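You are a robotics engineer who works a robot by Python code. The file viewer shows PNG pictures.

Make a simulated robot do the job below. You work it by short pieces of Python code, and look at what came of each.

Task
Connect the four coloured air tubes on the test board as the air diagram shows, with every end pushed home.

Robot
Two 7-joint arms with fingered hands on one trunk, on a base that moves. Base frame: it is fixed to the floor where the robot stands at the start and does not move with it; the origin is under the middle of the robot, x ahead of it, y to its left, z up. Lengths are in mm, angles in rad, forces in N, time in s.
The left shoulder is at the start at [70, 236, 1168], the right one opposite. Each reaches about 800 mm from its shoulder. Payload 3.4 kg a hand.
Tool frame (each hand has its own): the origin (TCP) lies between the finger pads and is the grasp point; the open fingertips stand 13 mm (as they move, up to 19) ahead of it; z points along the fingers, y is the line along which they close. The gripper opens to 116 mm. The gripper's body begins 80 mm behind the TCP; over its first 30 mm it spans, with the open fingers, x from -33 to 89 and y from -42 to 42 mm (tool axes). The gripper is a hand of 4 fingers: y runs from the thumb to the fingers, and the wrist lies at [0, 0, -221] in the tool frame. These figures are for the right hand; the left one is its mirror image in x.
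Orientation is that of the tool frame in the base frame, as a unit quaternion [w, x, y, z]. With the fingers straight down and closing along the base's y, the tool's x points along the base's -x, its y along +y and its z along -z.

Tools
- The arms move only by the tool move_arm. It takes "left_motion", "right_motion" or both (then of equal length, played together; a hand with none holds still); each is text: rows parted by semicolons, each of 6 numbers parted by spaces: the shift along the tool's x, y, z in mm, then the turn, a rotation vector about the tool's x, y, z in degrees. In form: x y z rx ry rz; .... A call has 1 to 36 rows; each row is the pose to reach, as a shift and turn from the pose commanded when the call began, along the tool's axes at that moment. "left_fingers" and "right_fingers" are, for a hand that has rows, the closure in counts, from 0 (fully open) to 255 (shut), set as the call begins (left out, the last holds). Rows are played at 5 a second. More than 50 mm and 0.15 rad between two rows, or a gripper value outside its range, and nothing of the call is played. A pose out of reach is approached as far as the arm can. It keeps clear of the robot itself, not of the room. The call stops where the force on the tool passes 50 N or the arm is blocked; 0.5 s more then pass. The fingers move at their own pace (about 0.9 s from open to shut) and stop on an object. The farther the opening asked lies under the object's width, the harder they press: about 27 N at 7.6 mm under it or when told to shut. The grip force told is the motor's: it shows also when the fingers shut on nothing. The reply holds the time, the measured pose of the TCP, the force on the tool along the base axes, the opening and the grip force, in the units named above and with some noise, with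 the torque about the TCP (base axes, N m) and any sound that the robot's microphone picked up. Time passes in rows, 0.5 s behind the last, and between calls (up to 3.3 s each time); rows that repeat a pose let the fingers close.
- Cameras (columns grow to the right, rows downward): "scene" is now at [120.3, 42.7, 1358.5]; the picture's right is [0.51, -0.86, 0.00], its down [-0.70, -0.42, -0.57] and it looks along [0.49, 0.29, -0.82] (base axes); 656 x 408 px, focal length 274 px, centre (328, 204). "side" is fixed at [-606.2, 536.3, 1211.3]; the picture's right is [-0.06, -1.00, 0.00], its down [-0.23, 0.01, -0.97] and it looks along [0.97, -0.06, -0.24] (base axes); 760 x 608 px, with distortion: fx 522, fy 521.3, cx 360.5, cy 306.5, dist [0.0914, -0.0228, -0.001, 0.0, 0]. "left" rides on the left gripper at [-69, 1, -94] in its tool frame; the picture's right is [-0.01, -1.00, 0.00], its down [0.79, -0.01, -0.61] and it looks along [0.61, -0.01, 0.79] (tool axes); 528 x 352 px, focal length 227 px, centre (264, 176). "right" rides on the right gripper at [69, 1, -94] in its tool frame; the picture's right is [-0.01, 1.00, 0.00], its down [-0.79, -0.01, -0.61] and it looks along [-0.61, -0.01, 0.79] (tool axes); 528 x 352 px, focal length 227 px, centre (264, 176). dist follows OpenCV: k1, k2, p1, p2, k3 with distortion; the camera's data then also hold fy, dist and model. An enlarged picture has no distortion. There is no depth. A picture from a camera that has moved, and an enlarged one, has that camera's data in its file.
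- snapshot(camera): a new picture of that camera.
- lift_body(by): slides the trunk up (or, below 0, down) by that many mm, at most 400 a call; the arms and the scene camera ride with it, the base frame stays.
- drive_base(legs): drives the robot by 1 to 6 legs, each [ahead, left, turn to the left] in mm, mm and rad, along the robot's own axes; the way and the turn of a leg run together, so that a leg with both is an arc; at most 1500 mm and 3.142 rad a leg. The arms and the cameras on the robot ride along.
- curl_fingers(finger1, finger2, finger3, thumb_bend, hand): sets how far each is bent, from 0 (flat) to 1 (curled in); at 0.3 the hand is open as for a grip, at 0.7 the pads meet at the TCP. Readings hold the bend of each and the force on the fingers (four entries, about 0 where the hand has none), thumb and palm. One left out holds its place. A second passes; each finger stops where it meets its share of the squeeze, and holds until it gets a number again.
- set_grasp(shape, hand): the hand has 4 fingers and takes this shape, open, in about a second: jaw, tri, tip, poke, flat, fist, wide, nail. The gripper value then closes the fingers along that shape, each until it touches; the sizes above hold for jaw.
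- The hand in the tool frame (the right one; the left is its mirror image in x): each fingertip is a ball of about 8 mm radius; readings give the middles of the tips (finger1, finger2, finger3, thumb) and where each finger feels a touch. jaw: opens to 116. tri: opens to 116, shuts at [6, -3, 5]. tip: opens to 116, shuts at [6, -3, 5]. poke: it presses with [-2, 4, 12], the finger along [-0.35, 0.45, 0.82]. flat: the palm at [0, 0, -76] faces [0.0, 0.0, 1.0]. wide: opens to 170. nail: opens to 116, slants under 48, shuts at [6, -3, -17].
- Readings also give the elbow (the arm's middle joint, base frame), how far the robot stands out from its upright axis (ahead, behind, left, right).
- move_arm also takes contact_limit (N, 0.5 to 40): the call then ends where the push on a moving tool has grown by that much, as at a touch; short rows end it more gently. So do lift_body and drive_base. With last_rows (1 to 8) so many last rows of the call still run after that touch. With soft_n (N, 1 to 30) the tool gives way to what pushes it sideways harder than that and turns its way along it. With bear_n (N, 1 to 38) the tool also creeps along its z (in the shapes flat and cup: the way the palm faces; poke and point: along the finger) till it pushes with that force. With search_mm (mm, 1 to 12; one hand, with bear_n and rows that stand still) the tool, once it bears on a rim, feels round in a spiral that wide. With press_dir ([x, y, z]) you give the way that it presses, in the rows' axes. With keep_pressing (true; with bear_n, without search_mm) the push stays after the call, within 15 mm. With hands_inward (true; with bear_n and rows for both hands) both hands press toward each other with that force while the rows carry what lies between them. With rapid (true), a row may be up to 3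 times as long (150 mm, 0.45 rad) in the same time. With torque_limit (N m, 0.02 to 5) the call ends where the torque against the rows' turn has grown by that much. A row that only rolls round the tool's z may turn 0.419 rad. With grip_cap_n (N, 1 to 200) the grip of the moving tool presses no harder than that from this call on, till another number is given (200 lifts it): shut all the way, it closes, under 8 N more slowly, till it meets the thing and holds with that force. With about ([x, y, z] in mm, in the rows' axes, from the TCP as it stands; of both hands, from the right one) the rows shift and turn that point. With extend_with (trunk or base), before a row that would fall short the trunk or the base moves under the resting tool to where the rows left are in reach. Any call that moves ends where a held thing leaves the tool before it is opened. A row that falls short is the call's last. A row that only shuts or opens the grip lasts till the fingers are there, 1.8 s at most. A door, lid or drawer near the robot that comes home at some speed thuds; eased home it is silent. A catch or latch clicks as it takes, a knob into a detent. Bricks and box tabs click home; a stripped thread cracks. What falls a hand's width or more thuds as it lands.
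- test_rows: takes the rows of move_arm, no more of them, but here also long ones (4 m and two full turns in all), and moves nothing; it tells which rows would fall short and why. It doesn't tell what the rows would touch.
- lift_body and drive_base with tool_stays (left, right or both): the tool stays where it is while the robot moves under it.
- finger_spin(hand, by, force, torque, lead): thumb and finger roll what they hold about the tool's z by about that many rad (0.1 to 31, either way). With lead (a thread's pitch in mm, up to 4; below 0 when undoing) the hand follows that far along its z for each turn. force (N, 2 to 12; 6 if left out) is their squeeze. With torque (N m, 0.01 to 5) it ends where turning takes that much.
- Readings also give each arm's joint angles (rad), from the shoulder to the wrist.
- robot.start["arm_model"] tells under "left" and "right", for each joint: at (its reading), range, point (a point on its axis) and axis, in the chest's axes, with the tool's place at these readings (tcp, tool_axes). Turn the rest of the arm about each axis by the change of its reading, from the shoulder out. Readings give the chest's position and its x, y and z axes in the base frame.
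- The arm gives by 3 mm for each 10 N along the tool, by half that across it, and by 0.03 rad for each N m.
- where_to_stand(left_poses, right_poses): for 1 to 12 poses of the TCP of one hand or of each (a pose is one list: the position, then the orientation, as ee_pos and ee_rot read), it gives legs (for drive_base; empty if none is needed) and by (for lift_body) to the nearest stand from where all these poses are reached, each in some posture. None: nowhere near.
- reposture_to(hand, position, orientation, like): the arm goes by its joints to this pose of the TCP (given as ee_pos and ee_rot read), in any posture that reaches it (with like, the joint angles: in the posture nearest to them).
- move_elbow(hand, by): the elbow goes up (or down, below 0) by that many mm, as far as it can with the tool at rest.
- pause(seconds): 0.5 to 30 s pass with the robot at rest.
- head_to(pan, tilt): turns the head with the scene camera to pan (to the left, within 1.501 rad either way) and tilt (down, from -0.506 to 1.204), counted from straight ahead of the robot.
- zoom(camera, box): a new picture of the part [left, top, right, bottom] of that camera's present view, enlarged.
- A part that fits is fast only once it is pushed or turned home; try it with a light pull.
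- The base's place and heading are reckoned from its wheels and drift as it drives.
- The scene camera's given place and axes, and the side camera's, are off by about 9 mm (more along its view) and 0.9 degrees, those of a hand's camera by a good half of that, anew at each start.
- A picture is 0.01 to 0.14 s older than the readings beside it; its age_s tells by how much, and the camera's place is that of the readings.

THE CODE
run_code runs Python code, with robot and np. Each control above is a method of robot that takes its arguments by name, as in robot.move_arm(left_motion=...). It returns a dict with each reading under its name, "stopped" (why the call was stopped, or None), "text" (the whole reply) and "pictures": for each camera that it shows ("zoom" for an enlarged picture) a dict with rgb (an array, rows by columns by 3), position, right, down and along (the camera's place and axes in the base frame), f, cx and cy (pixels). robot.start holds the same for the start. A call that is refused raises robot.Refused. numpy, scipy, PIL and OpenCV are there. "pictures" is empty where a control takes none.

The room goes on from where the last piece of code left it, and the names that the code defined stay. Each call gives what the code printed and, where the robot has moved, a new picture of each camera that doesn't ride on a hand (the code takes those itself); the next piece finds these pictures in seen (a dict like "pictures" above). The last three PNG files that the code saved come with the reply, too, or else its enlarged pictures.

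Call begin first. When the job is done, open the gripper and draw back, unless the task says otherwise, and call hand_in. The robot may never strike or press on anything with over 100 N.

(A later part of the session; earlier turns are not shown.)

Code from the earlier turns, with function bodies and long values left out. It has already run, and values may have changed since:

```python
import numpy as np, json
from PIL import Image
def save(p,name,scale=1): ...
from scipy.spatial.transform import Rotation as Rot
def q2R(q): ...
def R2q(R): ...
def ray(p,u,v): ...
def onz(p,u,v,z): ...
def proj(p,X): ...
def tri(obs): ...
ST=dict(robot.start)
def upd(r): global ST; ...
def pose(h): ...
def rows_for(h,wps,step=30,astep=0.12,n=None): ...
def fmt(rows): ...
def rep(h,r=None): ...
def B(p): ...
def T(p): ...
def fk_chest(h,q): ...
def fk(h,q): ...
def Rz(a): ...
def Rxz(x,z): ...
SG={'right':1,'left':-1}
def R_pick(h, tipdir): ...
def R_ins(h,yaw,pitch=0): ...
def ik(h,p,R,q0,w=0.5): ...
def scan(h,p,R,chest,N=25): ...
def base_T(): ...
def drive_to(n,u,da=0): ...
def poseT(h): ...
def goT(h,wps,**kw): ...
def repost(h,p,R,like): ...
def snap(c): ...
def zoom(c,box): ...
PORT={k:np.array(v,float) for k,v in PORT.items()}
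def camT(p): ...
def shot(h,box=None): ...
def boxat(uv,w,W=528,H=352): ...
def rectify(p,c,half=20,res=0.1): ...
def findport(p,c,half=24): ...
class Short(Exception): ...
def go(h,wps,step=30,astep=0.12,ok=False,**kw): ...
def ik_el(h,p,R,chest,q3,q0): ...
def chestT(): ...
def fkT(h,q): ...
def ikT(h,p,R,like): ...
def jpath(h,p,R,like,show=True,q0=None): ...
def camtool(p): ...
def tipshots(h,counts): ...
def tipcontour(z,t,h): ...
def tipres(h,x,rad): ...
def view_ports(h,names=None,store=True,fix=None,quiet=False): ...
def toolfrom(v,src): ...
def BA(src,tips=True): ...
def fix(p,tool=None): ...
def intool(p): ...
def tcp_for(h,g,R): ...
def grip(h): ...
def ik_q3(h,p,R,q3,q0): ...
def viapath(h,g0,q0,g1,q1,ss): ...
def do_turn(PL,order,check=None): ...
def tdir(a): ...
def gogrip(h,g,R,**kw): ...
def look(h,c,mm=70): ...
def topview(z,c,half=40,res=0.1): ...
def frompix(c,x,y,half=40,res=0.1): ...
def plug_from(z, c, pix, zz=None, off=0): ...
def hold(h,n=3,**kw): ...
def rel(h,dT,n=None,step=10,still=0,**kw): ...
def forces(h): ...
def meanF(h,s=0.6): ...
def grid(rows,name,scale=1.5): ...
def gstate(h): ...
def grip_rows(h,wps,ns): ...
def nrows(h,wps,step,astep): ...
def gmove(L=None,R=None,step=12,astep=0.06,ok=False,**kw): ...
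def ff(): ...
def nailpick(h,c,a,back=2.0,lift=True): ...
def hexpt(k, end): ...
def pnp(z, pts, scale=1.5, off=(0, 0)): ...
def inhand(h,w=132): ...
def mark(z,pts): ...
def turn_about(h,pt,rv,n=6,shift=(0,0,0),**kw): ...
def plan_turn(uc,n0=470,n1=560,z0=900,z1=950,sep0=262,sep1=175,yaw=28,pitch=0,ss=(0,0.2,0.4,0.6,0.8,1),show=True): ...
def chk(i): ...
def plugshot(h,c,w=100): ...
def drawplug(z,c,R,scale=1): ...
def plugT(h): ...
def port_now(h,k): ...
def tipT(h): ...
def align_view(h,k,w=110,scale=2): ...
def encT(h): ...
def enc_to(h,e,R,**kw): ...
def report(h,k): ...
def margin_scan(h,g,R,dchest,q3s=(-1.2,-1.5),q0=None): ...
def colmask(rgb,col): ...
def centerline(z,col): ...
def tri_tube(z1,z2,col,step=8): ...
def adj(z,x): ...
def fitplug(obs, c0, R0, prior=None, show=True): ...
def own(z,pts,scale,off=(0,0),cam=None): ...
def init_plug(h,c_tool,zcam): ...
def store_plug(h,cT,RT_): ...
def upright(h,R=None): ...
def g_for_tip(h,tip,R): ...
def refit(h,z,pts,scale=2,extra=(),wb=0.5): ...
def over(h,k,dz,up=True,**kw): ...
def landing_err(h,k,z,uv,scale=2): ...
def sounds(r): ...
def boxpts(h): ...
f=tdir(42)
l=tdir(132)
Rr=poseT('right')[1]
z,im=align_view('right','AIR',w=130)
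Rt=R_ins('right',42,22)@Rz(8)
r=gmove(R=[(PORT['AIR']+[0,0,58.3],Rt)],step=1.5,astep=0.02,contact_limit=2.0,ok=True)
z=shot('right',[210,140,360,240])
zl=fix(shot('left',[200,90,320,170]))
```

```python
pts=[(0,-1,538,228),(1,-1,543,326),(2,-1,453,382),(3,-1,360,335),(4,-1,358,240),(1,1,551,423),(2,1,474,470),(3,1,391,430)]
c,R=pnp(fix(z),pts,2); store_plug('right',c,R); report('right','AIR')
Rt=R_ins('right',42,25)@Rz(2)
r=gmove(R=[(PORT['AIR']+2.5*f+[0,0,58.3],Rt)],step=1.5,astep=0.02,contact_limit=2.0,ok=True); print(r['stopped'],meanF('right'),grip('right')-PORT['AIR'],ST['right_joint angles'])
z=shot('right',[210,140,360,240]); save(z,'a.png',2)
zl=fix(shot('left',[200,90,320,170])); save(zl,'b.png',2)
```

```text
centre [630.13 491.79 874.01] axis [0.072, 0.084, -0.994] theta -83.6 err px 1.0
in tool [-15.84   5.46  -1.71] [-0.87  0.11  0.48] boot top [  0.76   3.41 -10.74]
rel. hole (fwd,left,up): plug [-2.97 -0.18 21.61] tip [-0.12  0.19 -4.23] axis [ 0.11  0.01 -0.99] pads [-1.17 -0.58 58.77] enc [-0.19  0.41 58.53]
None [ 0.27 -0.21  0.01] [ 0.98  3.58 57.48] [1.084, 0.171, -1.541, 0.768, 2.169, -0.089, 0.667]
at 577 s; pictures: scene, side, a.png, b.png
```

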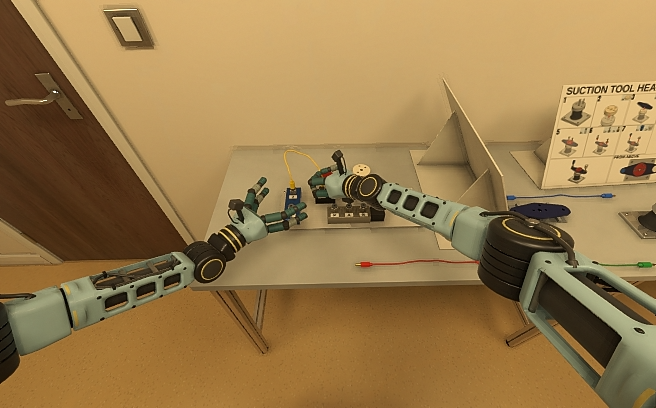

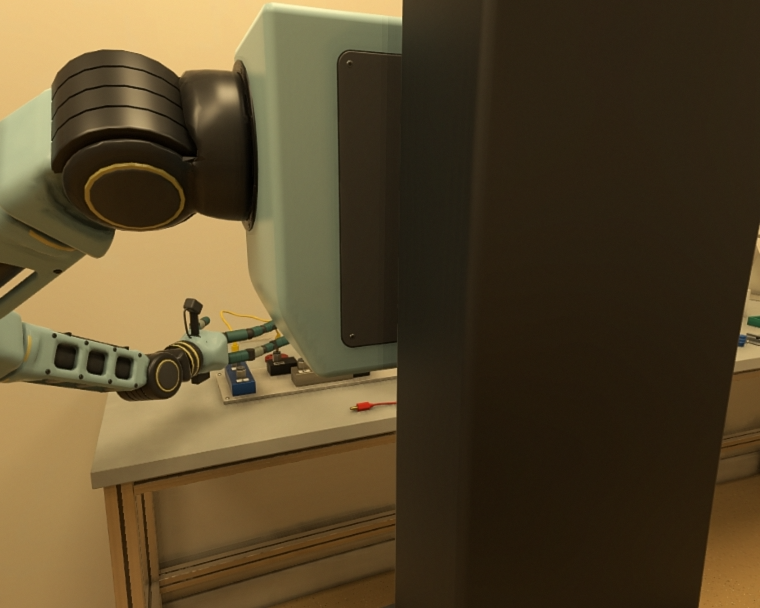

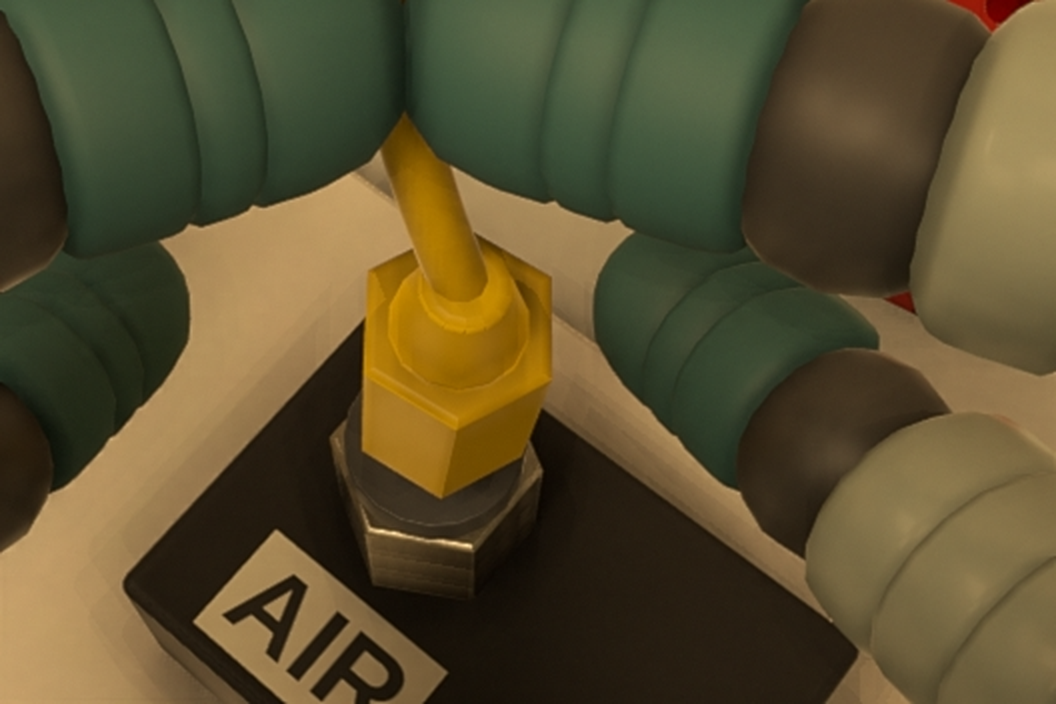

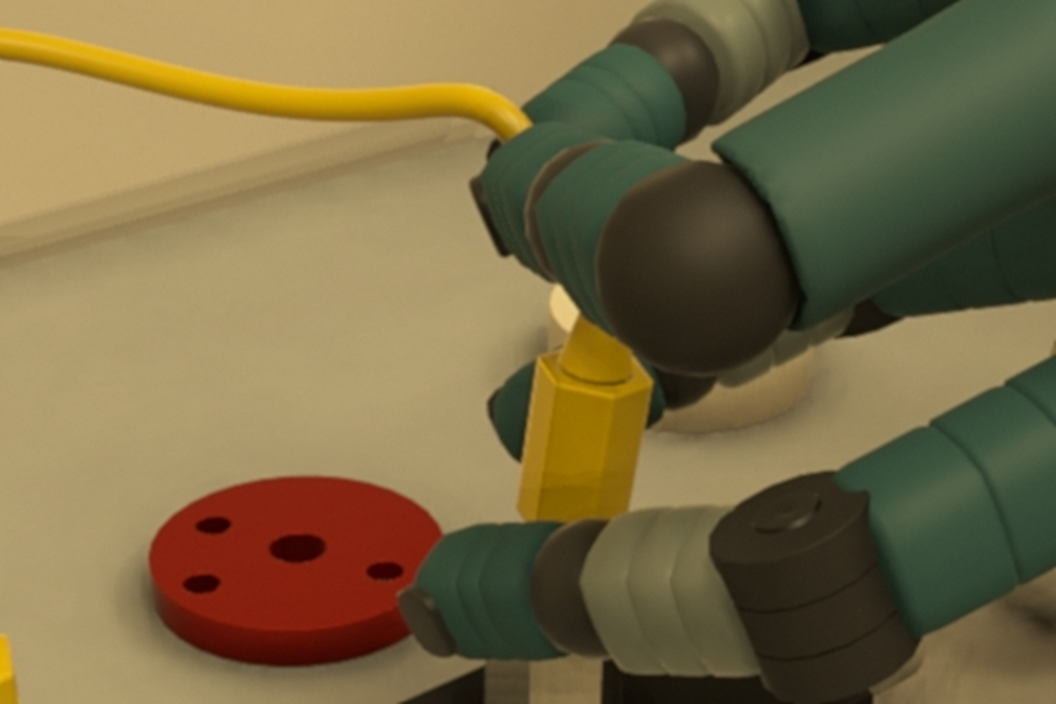

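```python
pts=[(0,-1,551,278),(1,-1,551,380),(2,-1,457,428),(3,-1,365,375),(4,-1,369,272),(1,1,522,455),(2,1,442,498),(3,1,363,452)]
c,R=pnp(fix(z),pts,2); store_plug('right',c,R); report('right','AIR')
t,Rt=poseT('right'); pin=t+Rt@np.array([-19,0,5.]); print('pinch pt rel plug frame',R.T@(pin-c),'rel hole',np.array([f,l,[0,0,1]])@(pin-PORT['AIR']))
print('tool y in plug frame',R.T@Rt[:,1])
```

```text
centre [630.19 491.61 872.6 ] axis [0.053, 0.116, -0.992] theta -82.7 err px 0.6
in tool [-17.33   4.64  -3.99] [-0.85 -0.02  0.52] boot top [ -1.12   5.03 -13.9 ]
rel. hole (fwd,left,up): plug [-3.05 -0.35 20.2 ] tip [-0.01  0.98 -5.59] axis [ 0.12  0.05 -0.99] pads [ 3.12  2.   57.48] enc [ 4.05  3.   57.09]
pinch pt rel plug frame [-0.8  -8.11  6.21] rel hole [ 4.47  4.35 15.07]
tool y in plug frame [ 0.88  0.47 -0.02]
at 577 s; pictures: none, as the robot has not moved
```

```python
Rt=R_ins('right',42,30.5)
r=gmove(R=[(PORT['AIR']+1.8*f-0.8*l+[0,0,58.6],Rt)],step=1.0,astep=0.02,contact_limit=2.0,ok=True); print(r['stopped'],meanF('right'),grip('right')-PORT['AIR'],ST['right_joint angles'])
r=upd(robot.curl_fingers(hand='right',finger2=0.63,finger3=0.63)); gstate('right')
z=shot('right',[210,150,360,250]); save(z,'a.png',2)
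zl=fix(shot('left',[200,90,320,170])); save(zl,'b.png',2)
```

```text
None [-0.04 -0.35  0.  ] [ 3.27  0.49 58.68] [1.264, 0.161, -1.881, 0.792, 2.22, -0.08, 0.922]
right w 0.1 gf 0.1 [0.1, 0.1, 0.1, 0.1, 0.0, 0.0] [[19.4, 7.8, -17.8], [-19.1, 19.4, 3.6], [-18.7, -17.7, 4.6], [19.3, -6.4, -18.1]] F [-0.53 -0.35 -0.5 ] grip [635.39 494.43 910.98]
at 581 s; pictures: scene, side, a.png, b.png
```

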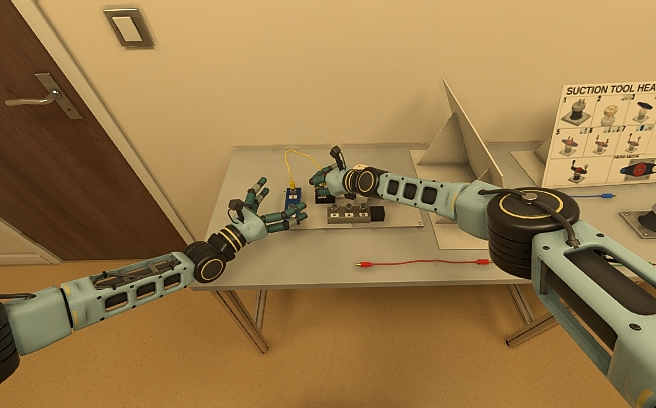

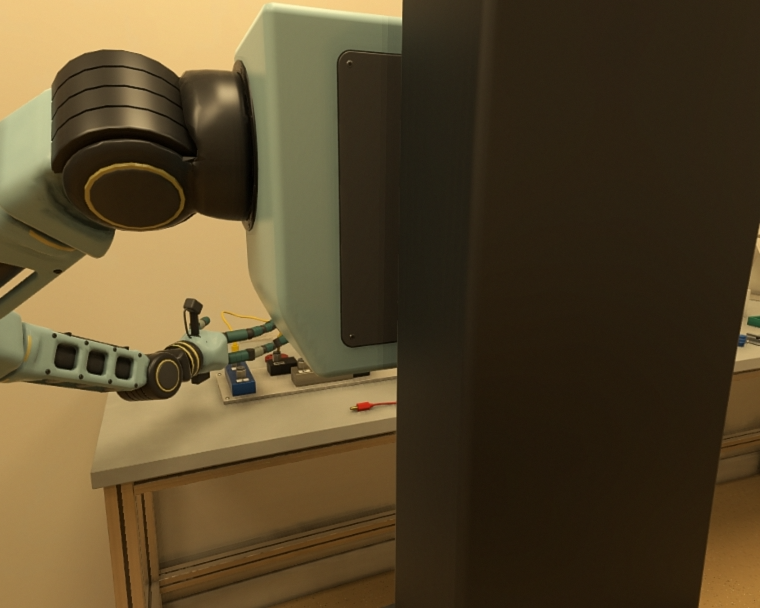

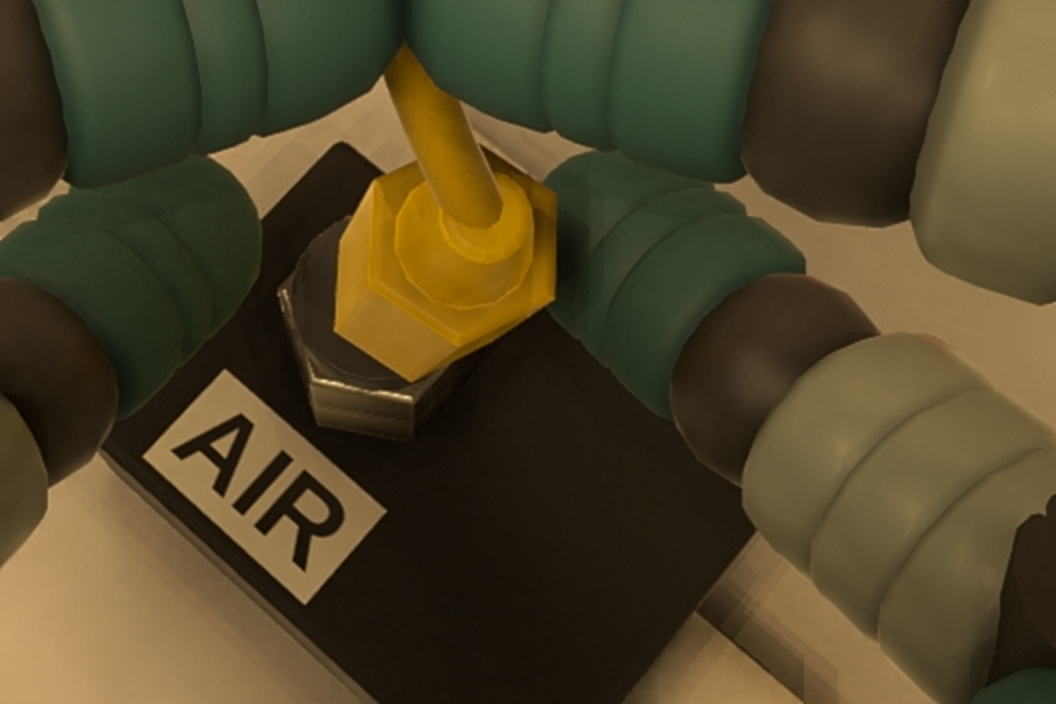

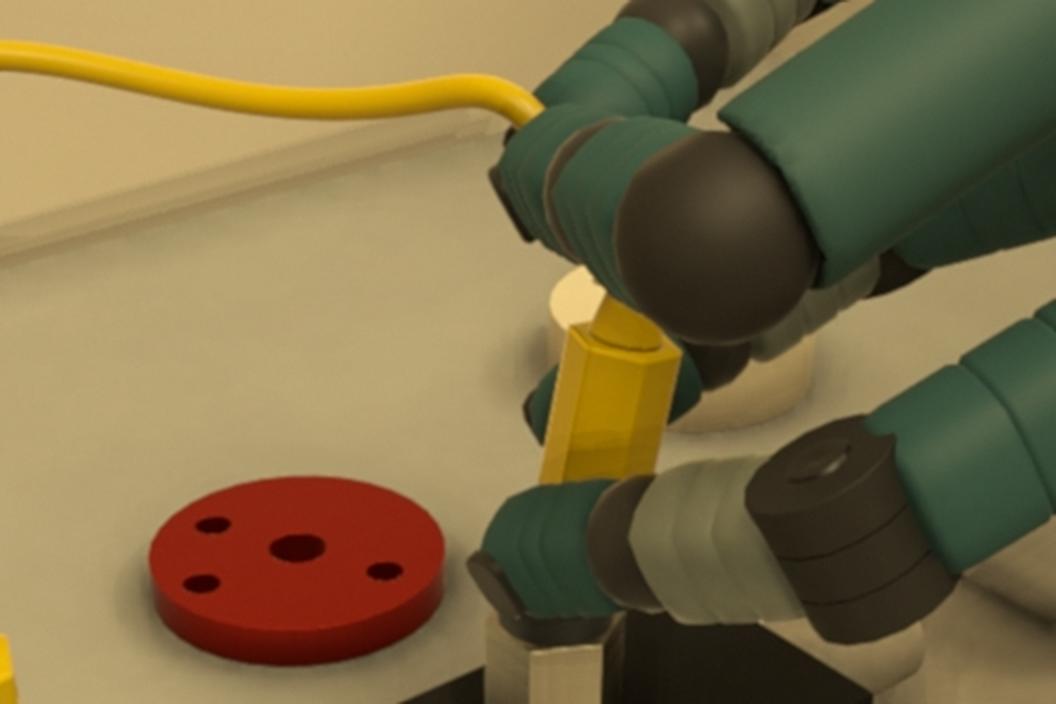

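```python
pts=[(0,-1,556,193),(1,-1,554,300),(2,-1,459,344),(3,-1,371,288),(4,-1,374,181),(2,1,411,381),(3,1,335,331),(4,1,340,238)]
c,R=pnp(fix(z),pts,2); store_plug('right',c,R); report('right','AIR')
def pinrep():
    c,R=plugT('right'); t,Rt=poseT('right'); pin=t+Rt@np.array([-19,0.5,4.5]); d=Rt.T@(pin-c); ax=Rt.T@R[:,2]
    print('pinch: along plug',d@ax,'perp in tool',d-ax*(d@ax),'rel hole',np.array([f,l,[0,0,1]])@(pin-PORT['AIR']))
pinrep()
Image.fromarray(drawplug(zl,c,R,2)).save('b.png')
```

```text
centre [631.52 487.42 876.02] axis [0.02, 0.21, -0.978] theta -77.8 err px 1.2
in tool [-14.95   3.65  -2.78] [-0.76 -0.14  0.63] boot top [ -0.44   6.34 -14.75]
rel. hole (fwd,left,up): plug [-4.87 -4.35 23.63] tip [-0.84 -0.65 -1.79] axis [ 0.16  0.14 -0.98] pads [ 2.7  -1.74 58.58] enc [ 3.57 -0.74 58.07]
pinch: along plug 8.12299063448366 perp in tool [ 2.16 -2.    2.17] rel hole [-0.64 -1.19 16.45]
at 581 s; pictures: b.png
```

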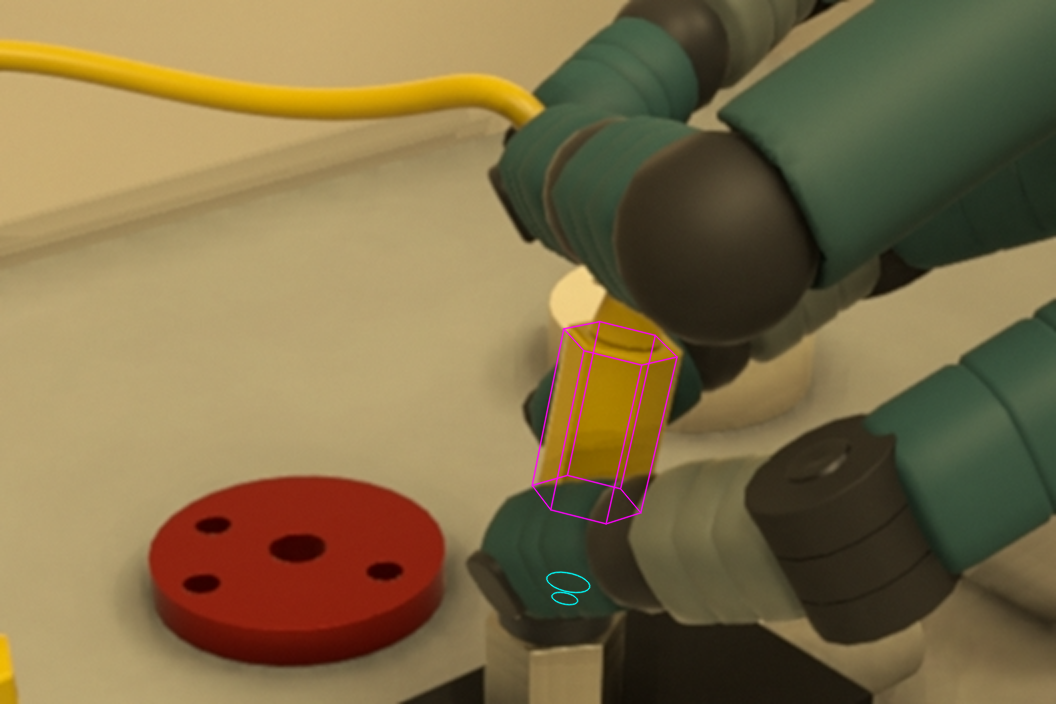

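```python
r=rel('right',-2.8*f-1.0*l+[0,0,-1.5],n=3,contact_limit=2); print(r['stopped'])
z0=shot('right',[210,150,360,250])
r=upd(robot.curl_fingers(hand='right',finger2=0.72,finger3=0.72)); gstate('right'); print(r.get('right_touch'))
z=shot('right',[210,150,360,250]); save(z0,'a.png',2); save(z,'b.png',2)
zl=fix(shot('left',[200,90,320,170])); save(zl,'c.png',2)
```

```text
None
right w 0.1 gf 6.1 [0.0, 6.0, 5.9, 0.0, 0.0, 0.1] [[19.4, 7.8, -17.8], [-18.6, 12.8, 4.8], [-18.4, -11.6, 4.9], [19.3, -6.4, -18.1]] F [-0.17  0.79  0.4 ] grip [634.52 490.72 909.58]
[None, [-17.5, 7.4, 5.1], [-18.8, -6.7, 5.2], None]
at 583 s; pictures: scene, side, a.png, b.png, c.png
```

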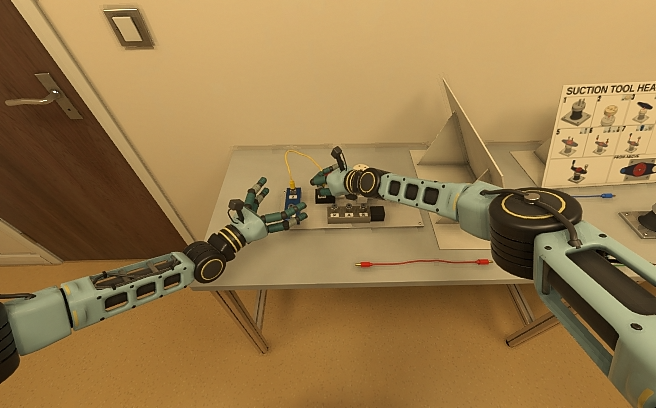

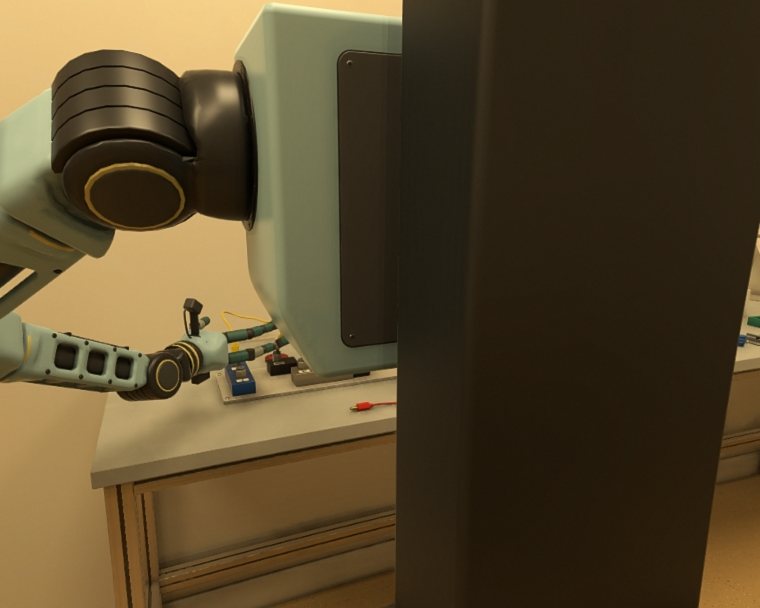

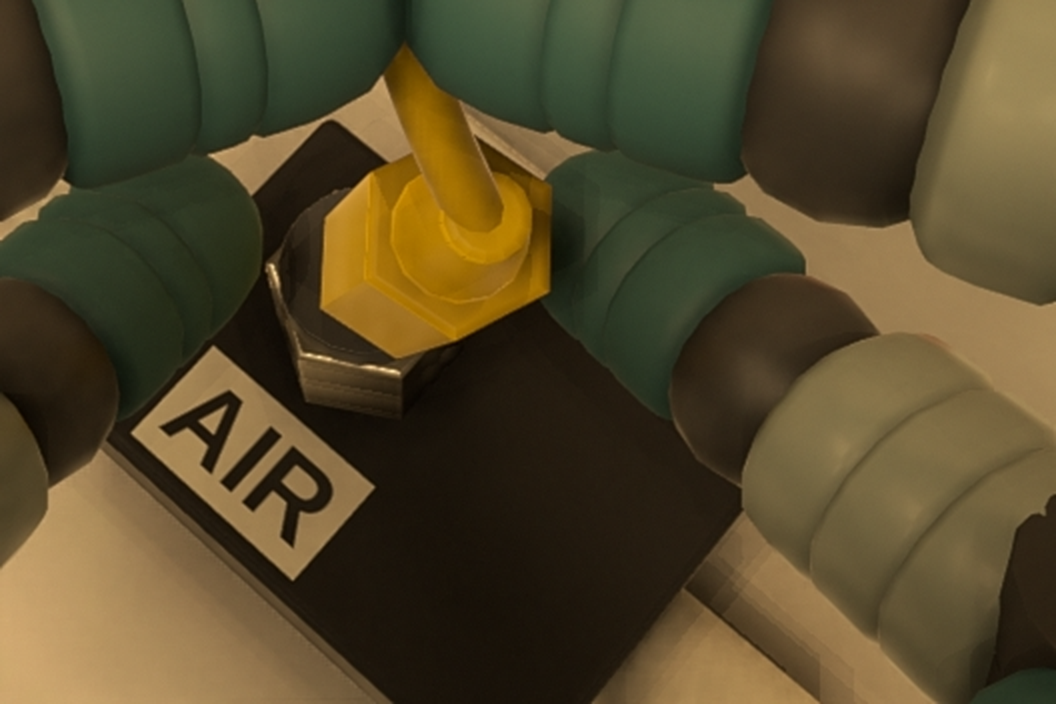

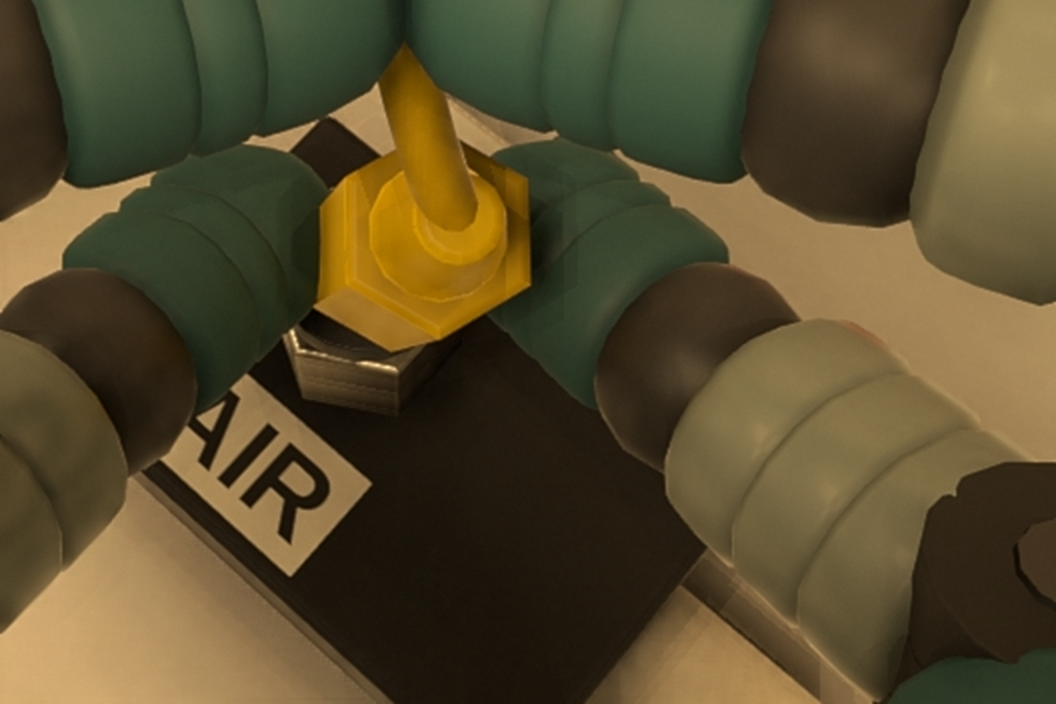

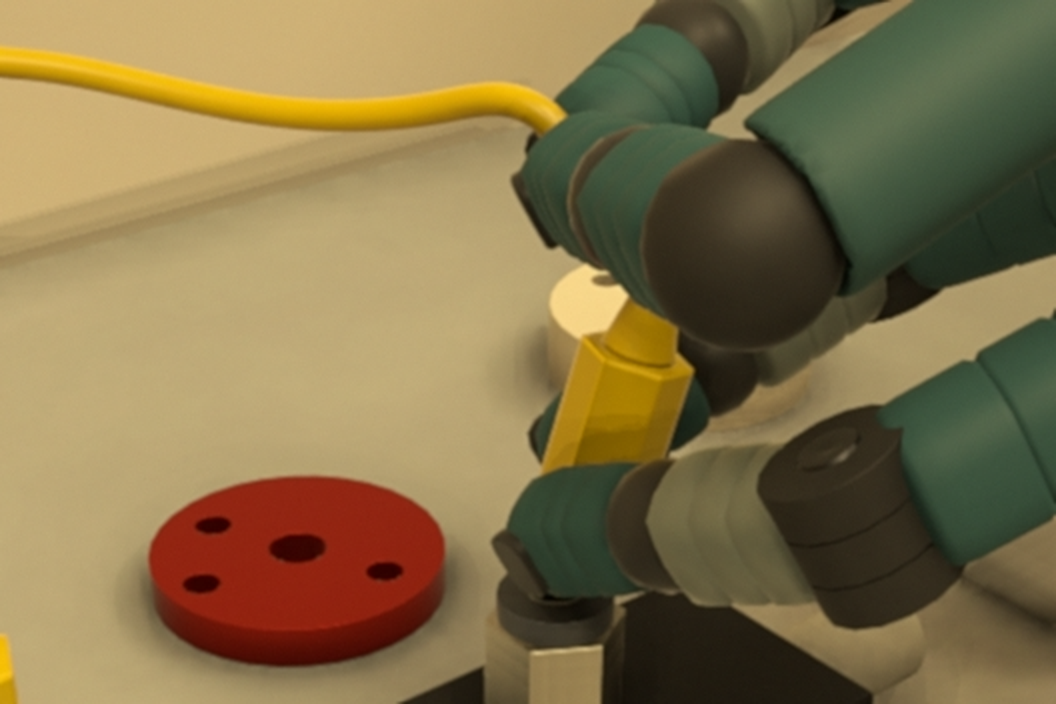

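```python
pts=[(0,-1,528,178),(1,-1,529,286),(2,-1,437,340),(3,-1,348,288),(4,-1,350,176),(2,1,390,351),(3,1,316,307),(4,1,321,208)]
c,R=pnp(fix(z),pts,2); store_plug('right',c,R); report('right','AIR'); pinrep()
def boxat_pose(h,g,R):
    t=tcp_for(h,g,R); s=SG[h]
    return np.array([t+R@np.array([-52*s,y,zz]) for y in(-40,0) for zz in(-81,-116)])
for dy in(0,-8,-14):
    Ru=Rz(dy)@upright('right'); g=g_for_tip('right',PORT['AIR']+[0,0,-11],Ru)
    print(dy,Ru[:,2],boxat_pose('right',g,Ru).round().tolist(),ikT('right',tcp_for('right',g,Ru),Ru,ST['right_joint angles']))
```

```text
centre [630.69 486.06 874.71] axis [0.087, 0.269, -0.959] theta -73.6 err px 2.5
in tool [-14.06   1.93  -1.44] [-0.7  -0.14  0.7 ] boot top [ -0.72   4.61 -14.7 ]
rel. hole (fwd,left,up): plug [-6.4  -4.8  22.31] tip [-0.03 -1.12 -2.62] axis [ 0.24  0.14 -0.96] pads [-0.43 -3.91 57.18] enc [ 0.43 -2.91 56.67]
pinch: along plug 7.814359984719248 perp in tool [ 0.55 -0.33  0.49] rel hole [-3.78 -3.37 15.05]
0 [ 0.59  0.41 -0.7 ] [[540.0, 470.0, 890.0], [520.0, 456.0, 915.0], [567.0, 441.0, 896.0], [547.0, 427.0, 920.0]] (array([ 1.4 , -0.08, -2.26,  0.59,  2.1 , -0.27,  1.33]), 0.0016791646909756848)
-8 [ 0.64  0.33 -0.7 ] [[538.0, 483.0, 890.0], [516.0, 472.0, 915.0], [561.0, 451.0, 896.0], [538.0, 440.0, 920.0]] (array([ 1.48, -0.17, -2.55,  0.64,  1.94, -0.21,  1.9 ]), 0.006063574404322543)
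-14 [ 0.67  0.26 -0.7 ] [[537.0, 493.0, 890.0], [514.0, 484.0, 915.0], [557.0, 459.0, 896.0], [533.0, 450.0, 920.0]] (array([ 1.46, -0.17, -2.43,  0.63,  1.51, -0.31,  2.28]), 0.007063796466586734)
at 583 s; pictures: none, as the robot has not moved
```

```python
Ru=Rz(3)@upright('right'); Rn=poseT('right')[1]
Ru=Rn@Rot.from_rotvec(0.85*Rot.from_matrix(Rn.T@Ru).as_rotvec()).as_matrix()
g=g_for_tip('right',PORT['AIR']+[0,0,-3.8],Ru)
r=gmove(R=[(g,Ru)],step=3,astep=0.04,ok=True); print(r['stopped'],forces('right'),ST['right_joint angles']); gstate('right'); pinrep()
z=shot('right',[210,150,360,250]); save(z,'a.png',2)
zl=fix(shot('left',[200,90,320,170])); save(zl,'b.png',2)
```

```text
None [ 0.25  0.13 -0.3 ] [1.433, -0.017, -2.25, 0.675, 2.224, -0.222, 1.192]
right w 0.1 gf 5.9 [0.1, 6.2, 5.9, 0.0, 0.0, 0.1] [[19.4, 7.8, -17.8], [-18.6, 12.8, 4.8], [-18.4, -11.6, 4.9], [18.6, -6.1, -18.0]] F [ 0.25  0.13 -0.3 ] grip [638.09 505.3  906.9 ]
pinch: along plug 7.8143599847192755 perp in tool [ 0.55 -0.33  0.49] rel hole [ 0.05 -0.55 14.28]
at 586 s; pictures: scene, side, a.png, b.png
```

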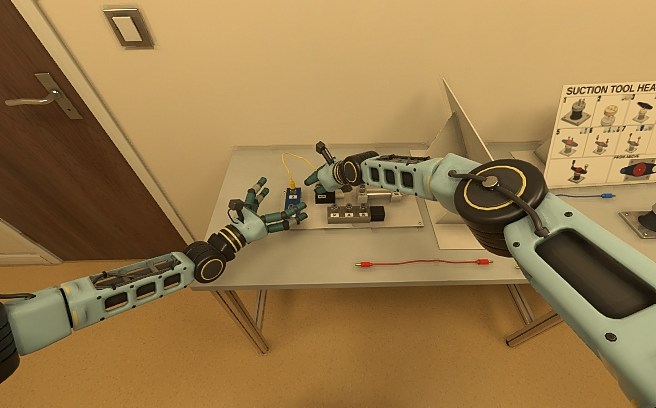

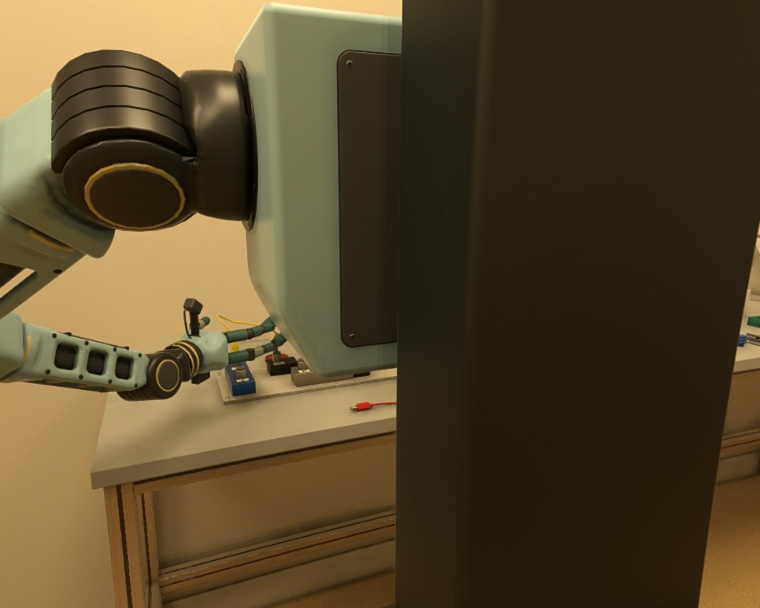

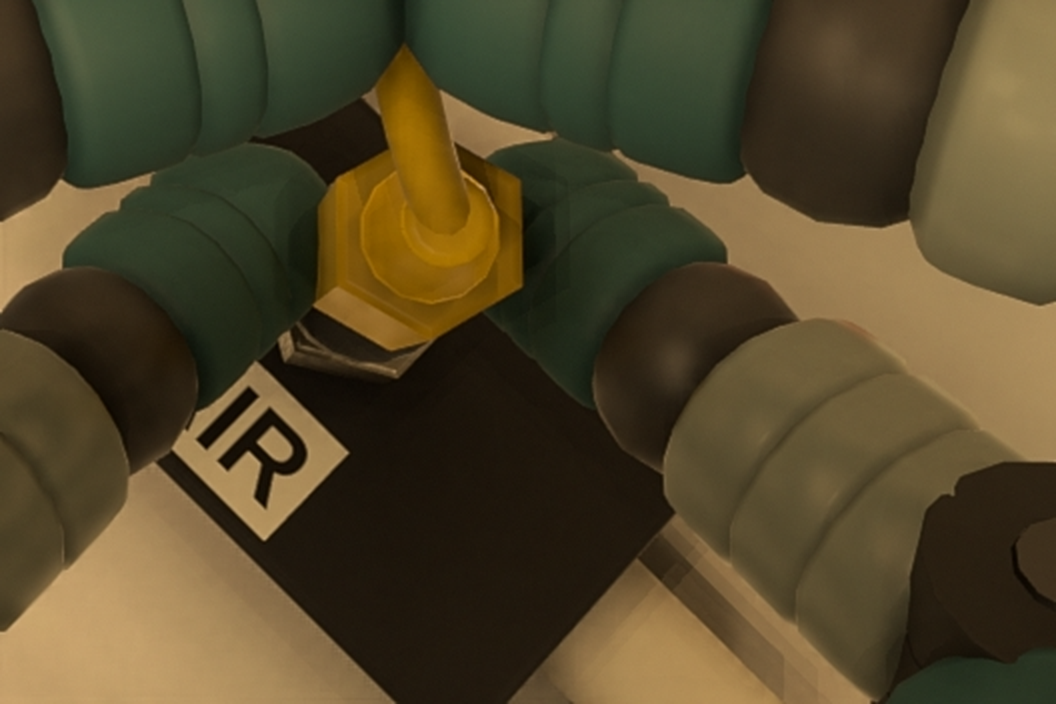

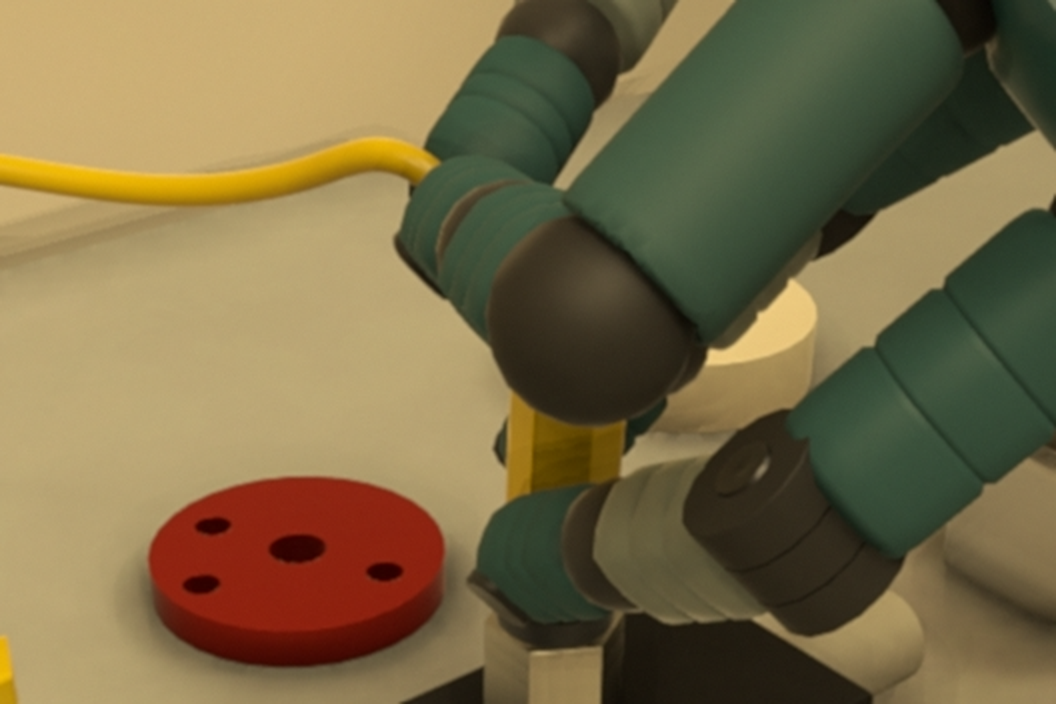

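```python
z0=grip('right')[2]
for i in range(4):
    r=rel('right',[0,0,-2.0],n=2,still=1,contact_limit=9); 
    F=forces('right'); print(i,r['stopped'],'dz',(grip('right')[2]-z0).round(1),'F',F,ST['right_finger forces'],r.get('right_touch'),r.get('heard'))
    if r['stopped'] or F[2]>9 or ST['right_finger forces'][1]<2: break
pinrep()
z=shot('right',[210,150,360,250]); save(z,'a.png',2)
zl=fix(shot('left',[200,90,320,170])); save(zl,'b.png',2)
```

```text
0 None dz -1.1 F [0.66 0.1  1.6 ] [0.0, 6.5, 5.9, 0.0, 0.0, 0.0] [None, [-18.3, 6.9, 5.0], [-18.6, -6.1, 5.7], None] None
1 None dz -1.7 F [ 1.03 -1.38  4.5 ] [0.0, 7.4, 5.8, 0.0, 0.0, 0.0] [None, [-18.1, 6.8, 4.5], [-19.0, -6.2, 5.6], None] None
2 None dz -4.1 F [-0.25 -0.13  3.4 ] [0.0, 6.8, 6.4, 0.0, 0.1, 0.1] [None, [-17.9, 7.1, 5.0], [-19.2, -5.9, 5.5], None] None
3 None dz -5.6 F [-0.74  0.66  6.1 ] [0.0, 6.8, 6.8, 0.0, 0.0, 0.0] [None, [-17.8, 7.0, 4.8], [-19.0, -5.8, 5.5], None] None
pinch: along plug 7.814359984719173 perp in tool [ 0.55 -0.33  0.49] rel hole [0.32 0.6  8.67]
at 589 s; pictures: scene, side, a.png, b.png
```

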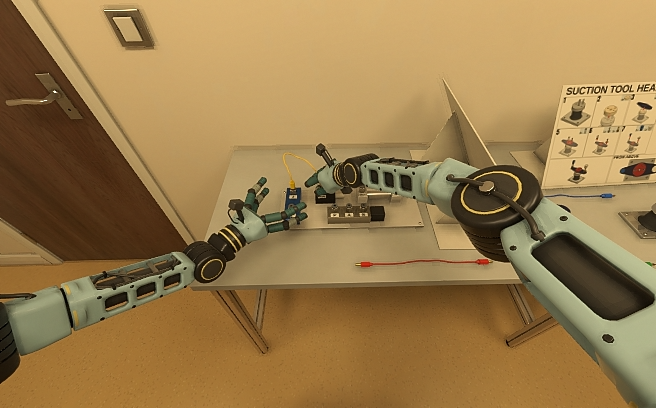

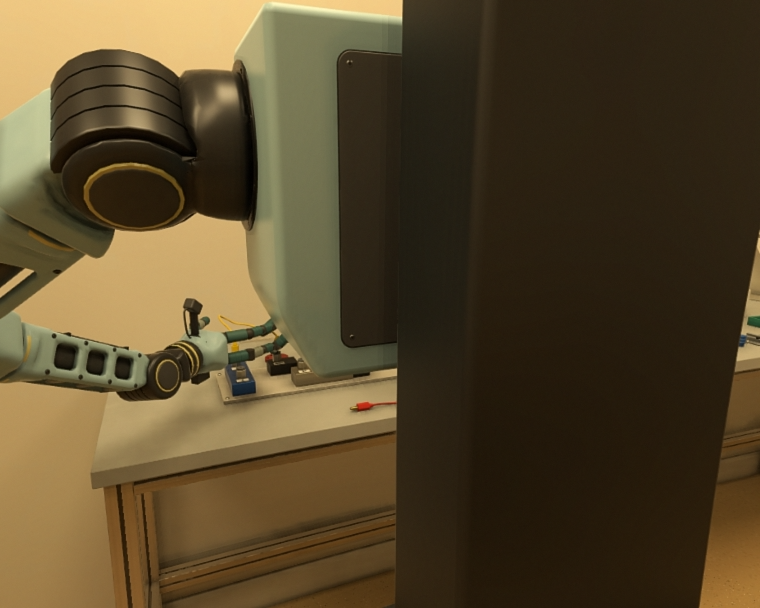

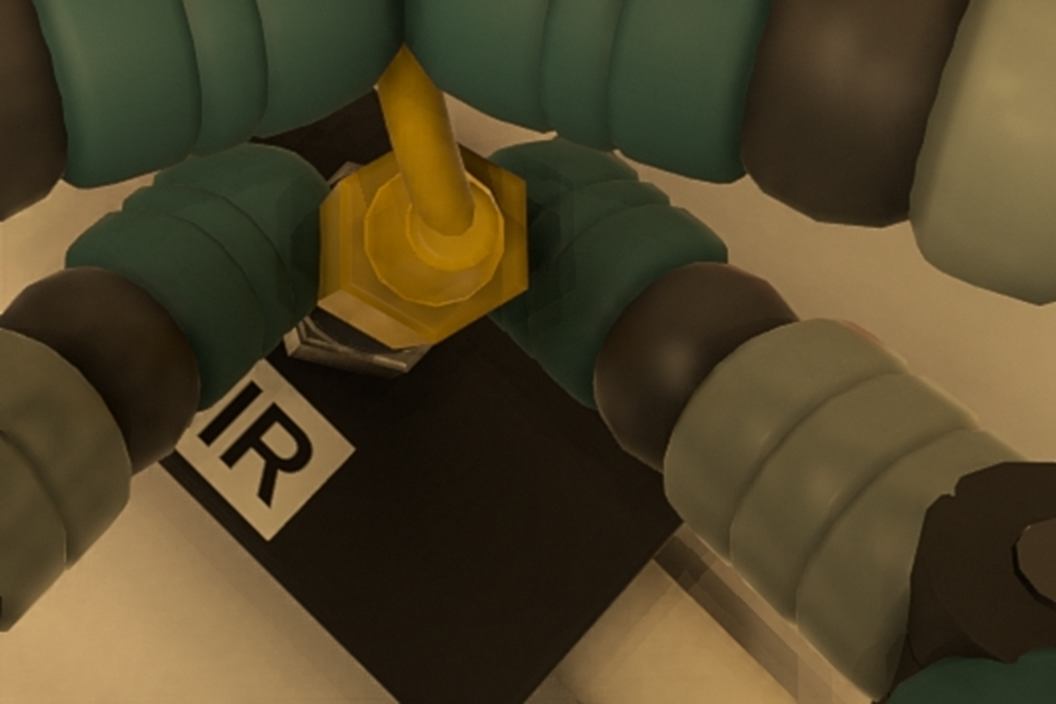

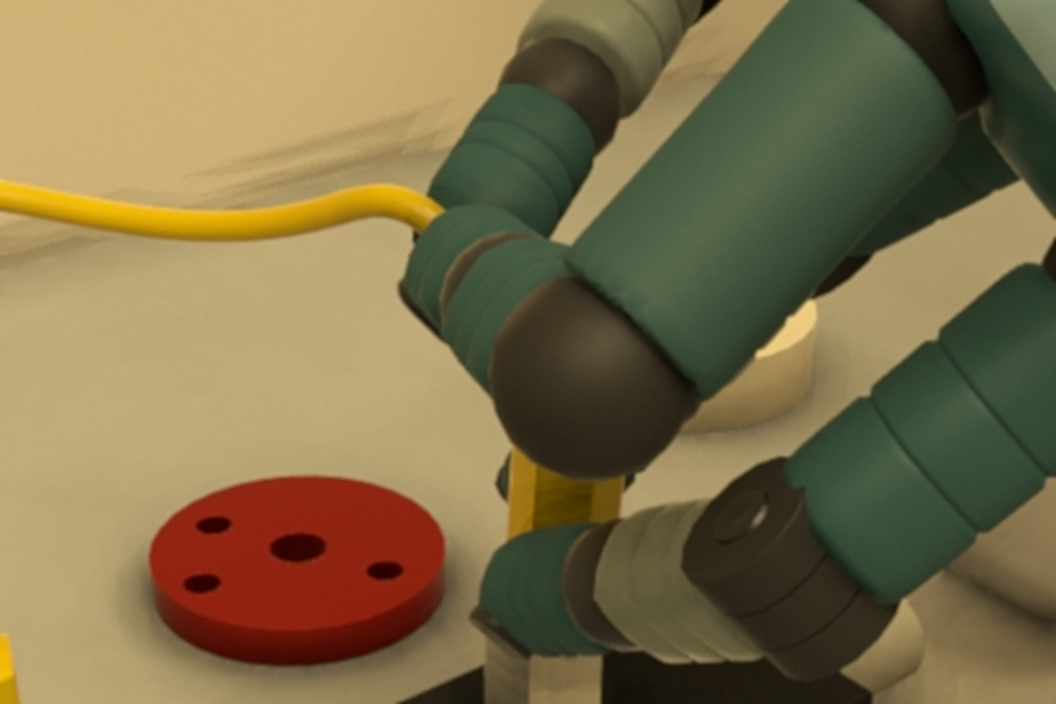

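```python
for i in range(6):
    r=rel('right',[0,0,-1.5],n=2,still=1,contact_limit=9); 
    F=forces('right'); print(i,r['stopped'],'dz',(grip('right')[2]-z0).round(1),'F',F,ST['right_finger forces'],r.get('right_touch'),r.get('heard'))
    if r['stopped'] or F[2]>14.5 or ST['right_finger forces'][1]<2 or r.get('heard'): break
pinrep()
z=shot('right',[210,150,360,250]); save(z,'a.png',2)
zl=fix(shot('left',[200,90,320,170])); save(zl,'b.png',2)
```

```text
0 None dz -5.9 F [1.45 0.59 8.  ] [0.1, 7.5, 6.5, 0.0, 0.0, 0.1] [None, [-18.0, 6.9, 5.2], [-18.9, -5.7, 5.9], None] None
1 None dz -6.4 F [1.04 0.61 8.8 ] [0.0, 7.2, 7.1, 0.0, 0.0, 0.0] [None, [-17.6, 6.7, 5.0], [-19.8, -6.6, 6.0], None] None
2 None dz -7.7 F [2.85 0.03 8.6 ] [0.0, 7.6, 6.9, 0.0, 0.1, 0.1] [None, [-18.3, 6.8, 5.1], [-19.2, -6.2, 4.5], None] None
3 None dz -9.7 F [ 0.65  1.37 10.  ] [0.1, 7.0, 7.5, 0.0, 0.0, 0.0] [None, [-18.9, 7.1, 4.2], [-19.8, -6.9, 4.9], None] None
4 None dz -10.8 F [ 1.21  2.13 11.2 ] [0.0, 7.7, 8.8, 0.0, 0.1, 0.0] [None, [-17.9, 7.8, 4.5], [-21.8, -7.0, 5.6], None] None
5 None dz -9.8 F [ 1.42  2.8  13.5 ] [0.0, 7.3, 10.7, 0.1, 0.1, 0.0] [None, [-18.1, 7.5, 3.6], [-20.7, -7.0, 5.6], None] None
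pinch: along plug 7.814359984719173 perp in tool [ 0.55 -0.33  0.49] rel hole [0.01 0.54 4.47]
at 594 s; pictures: scene, side, a.png, b.png
```

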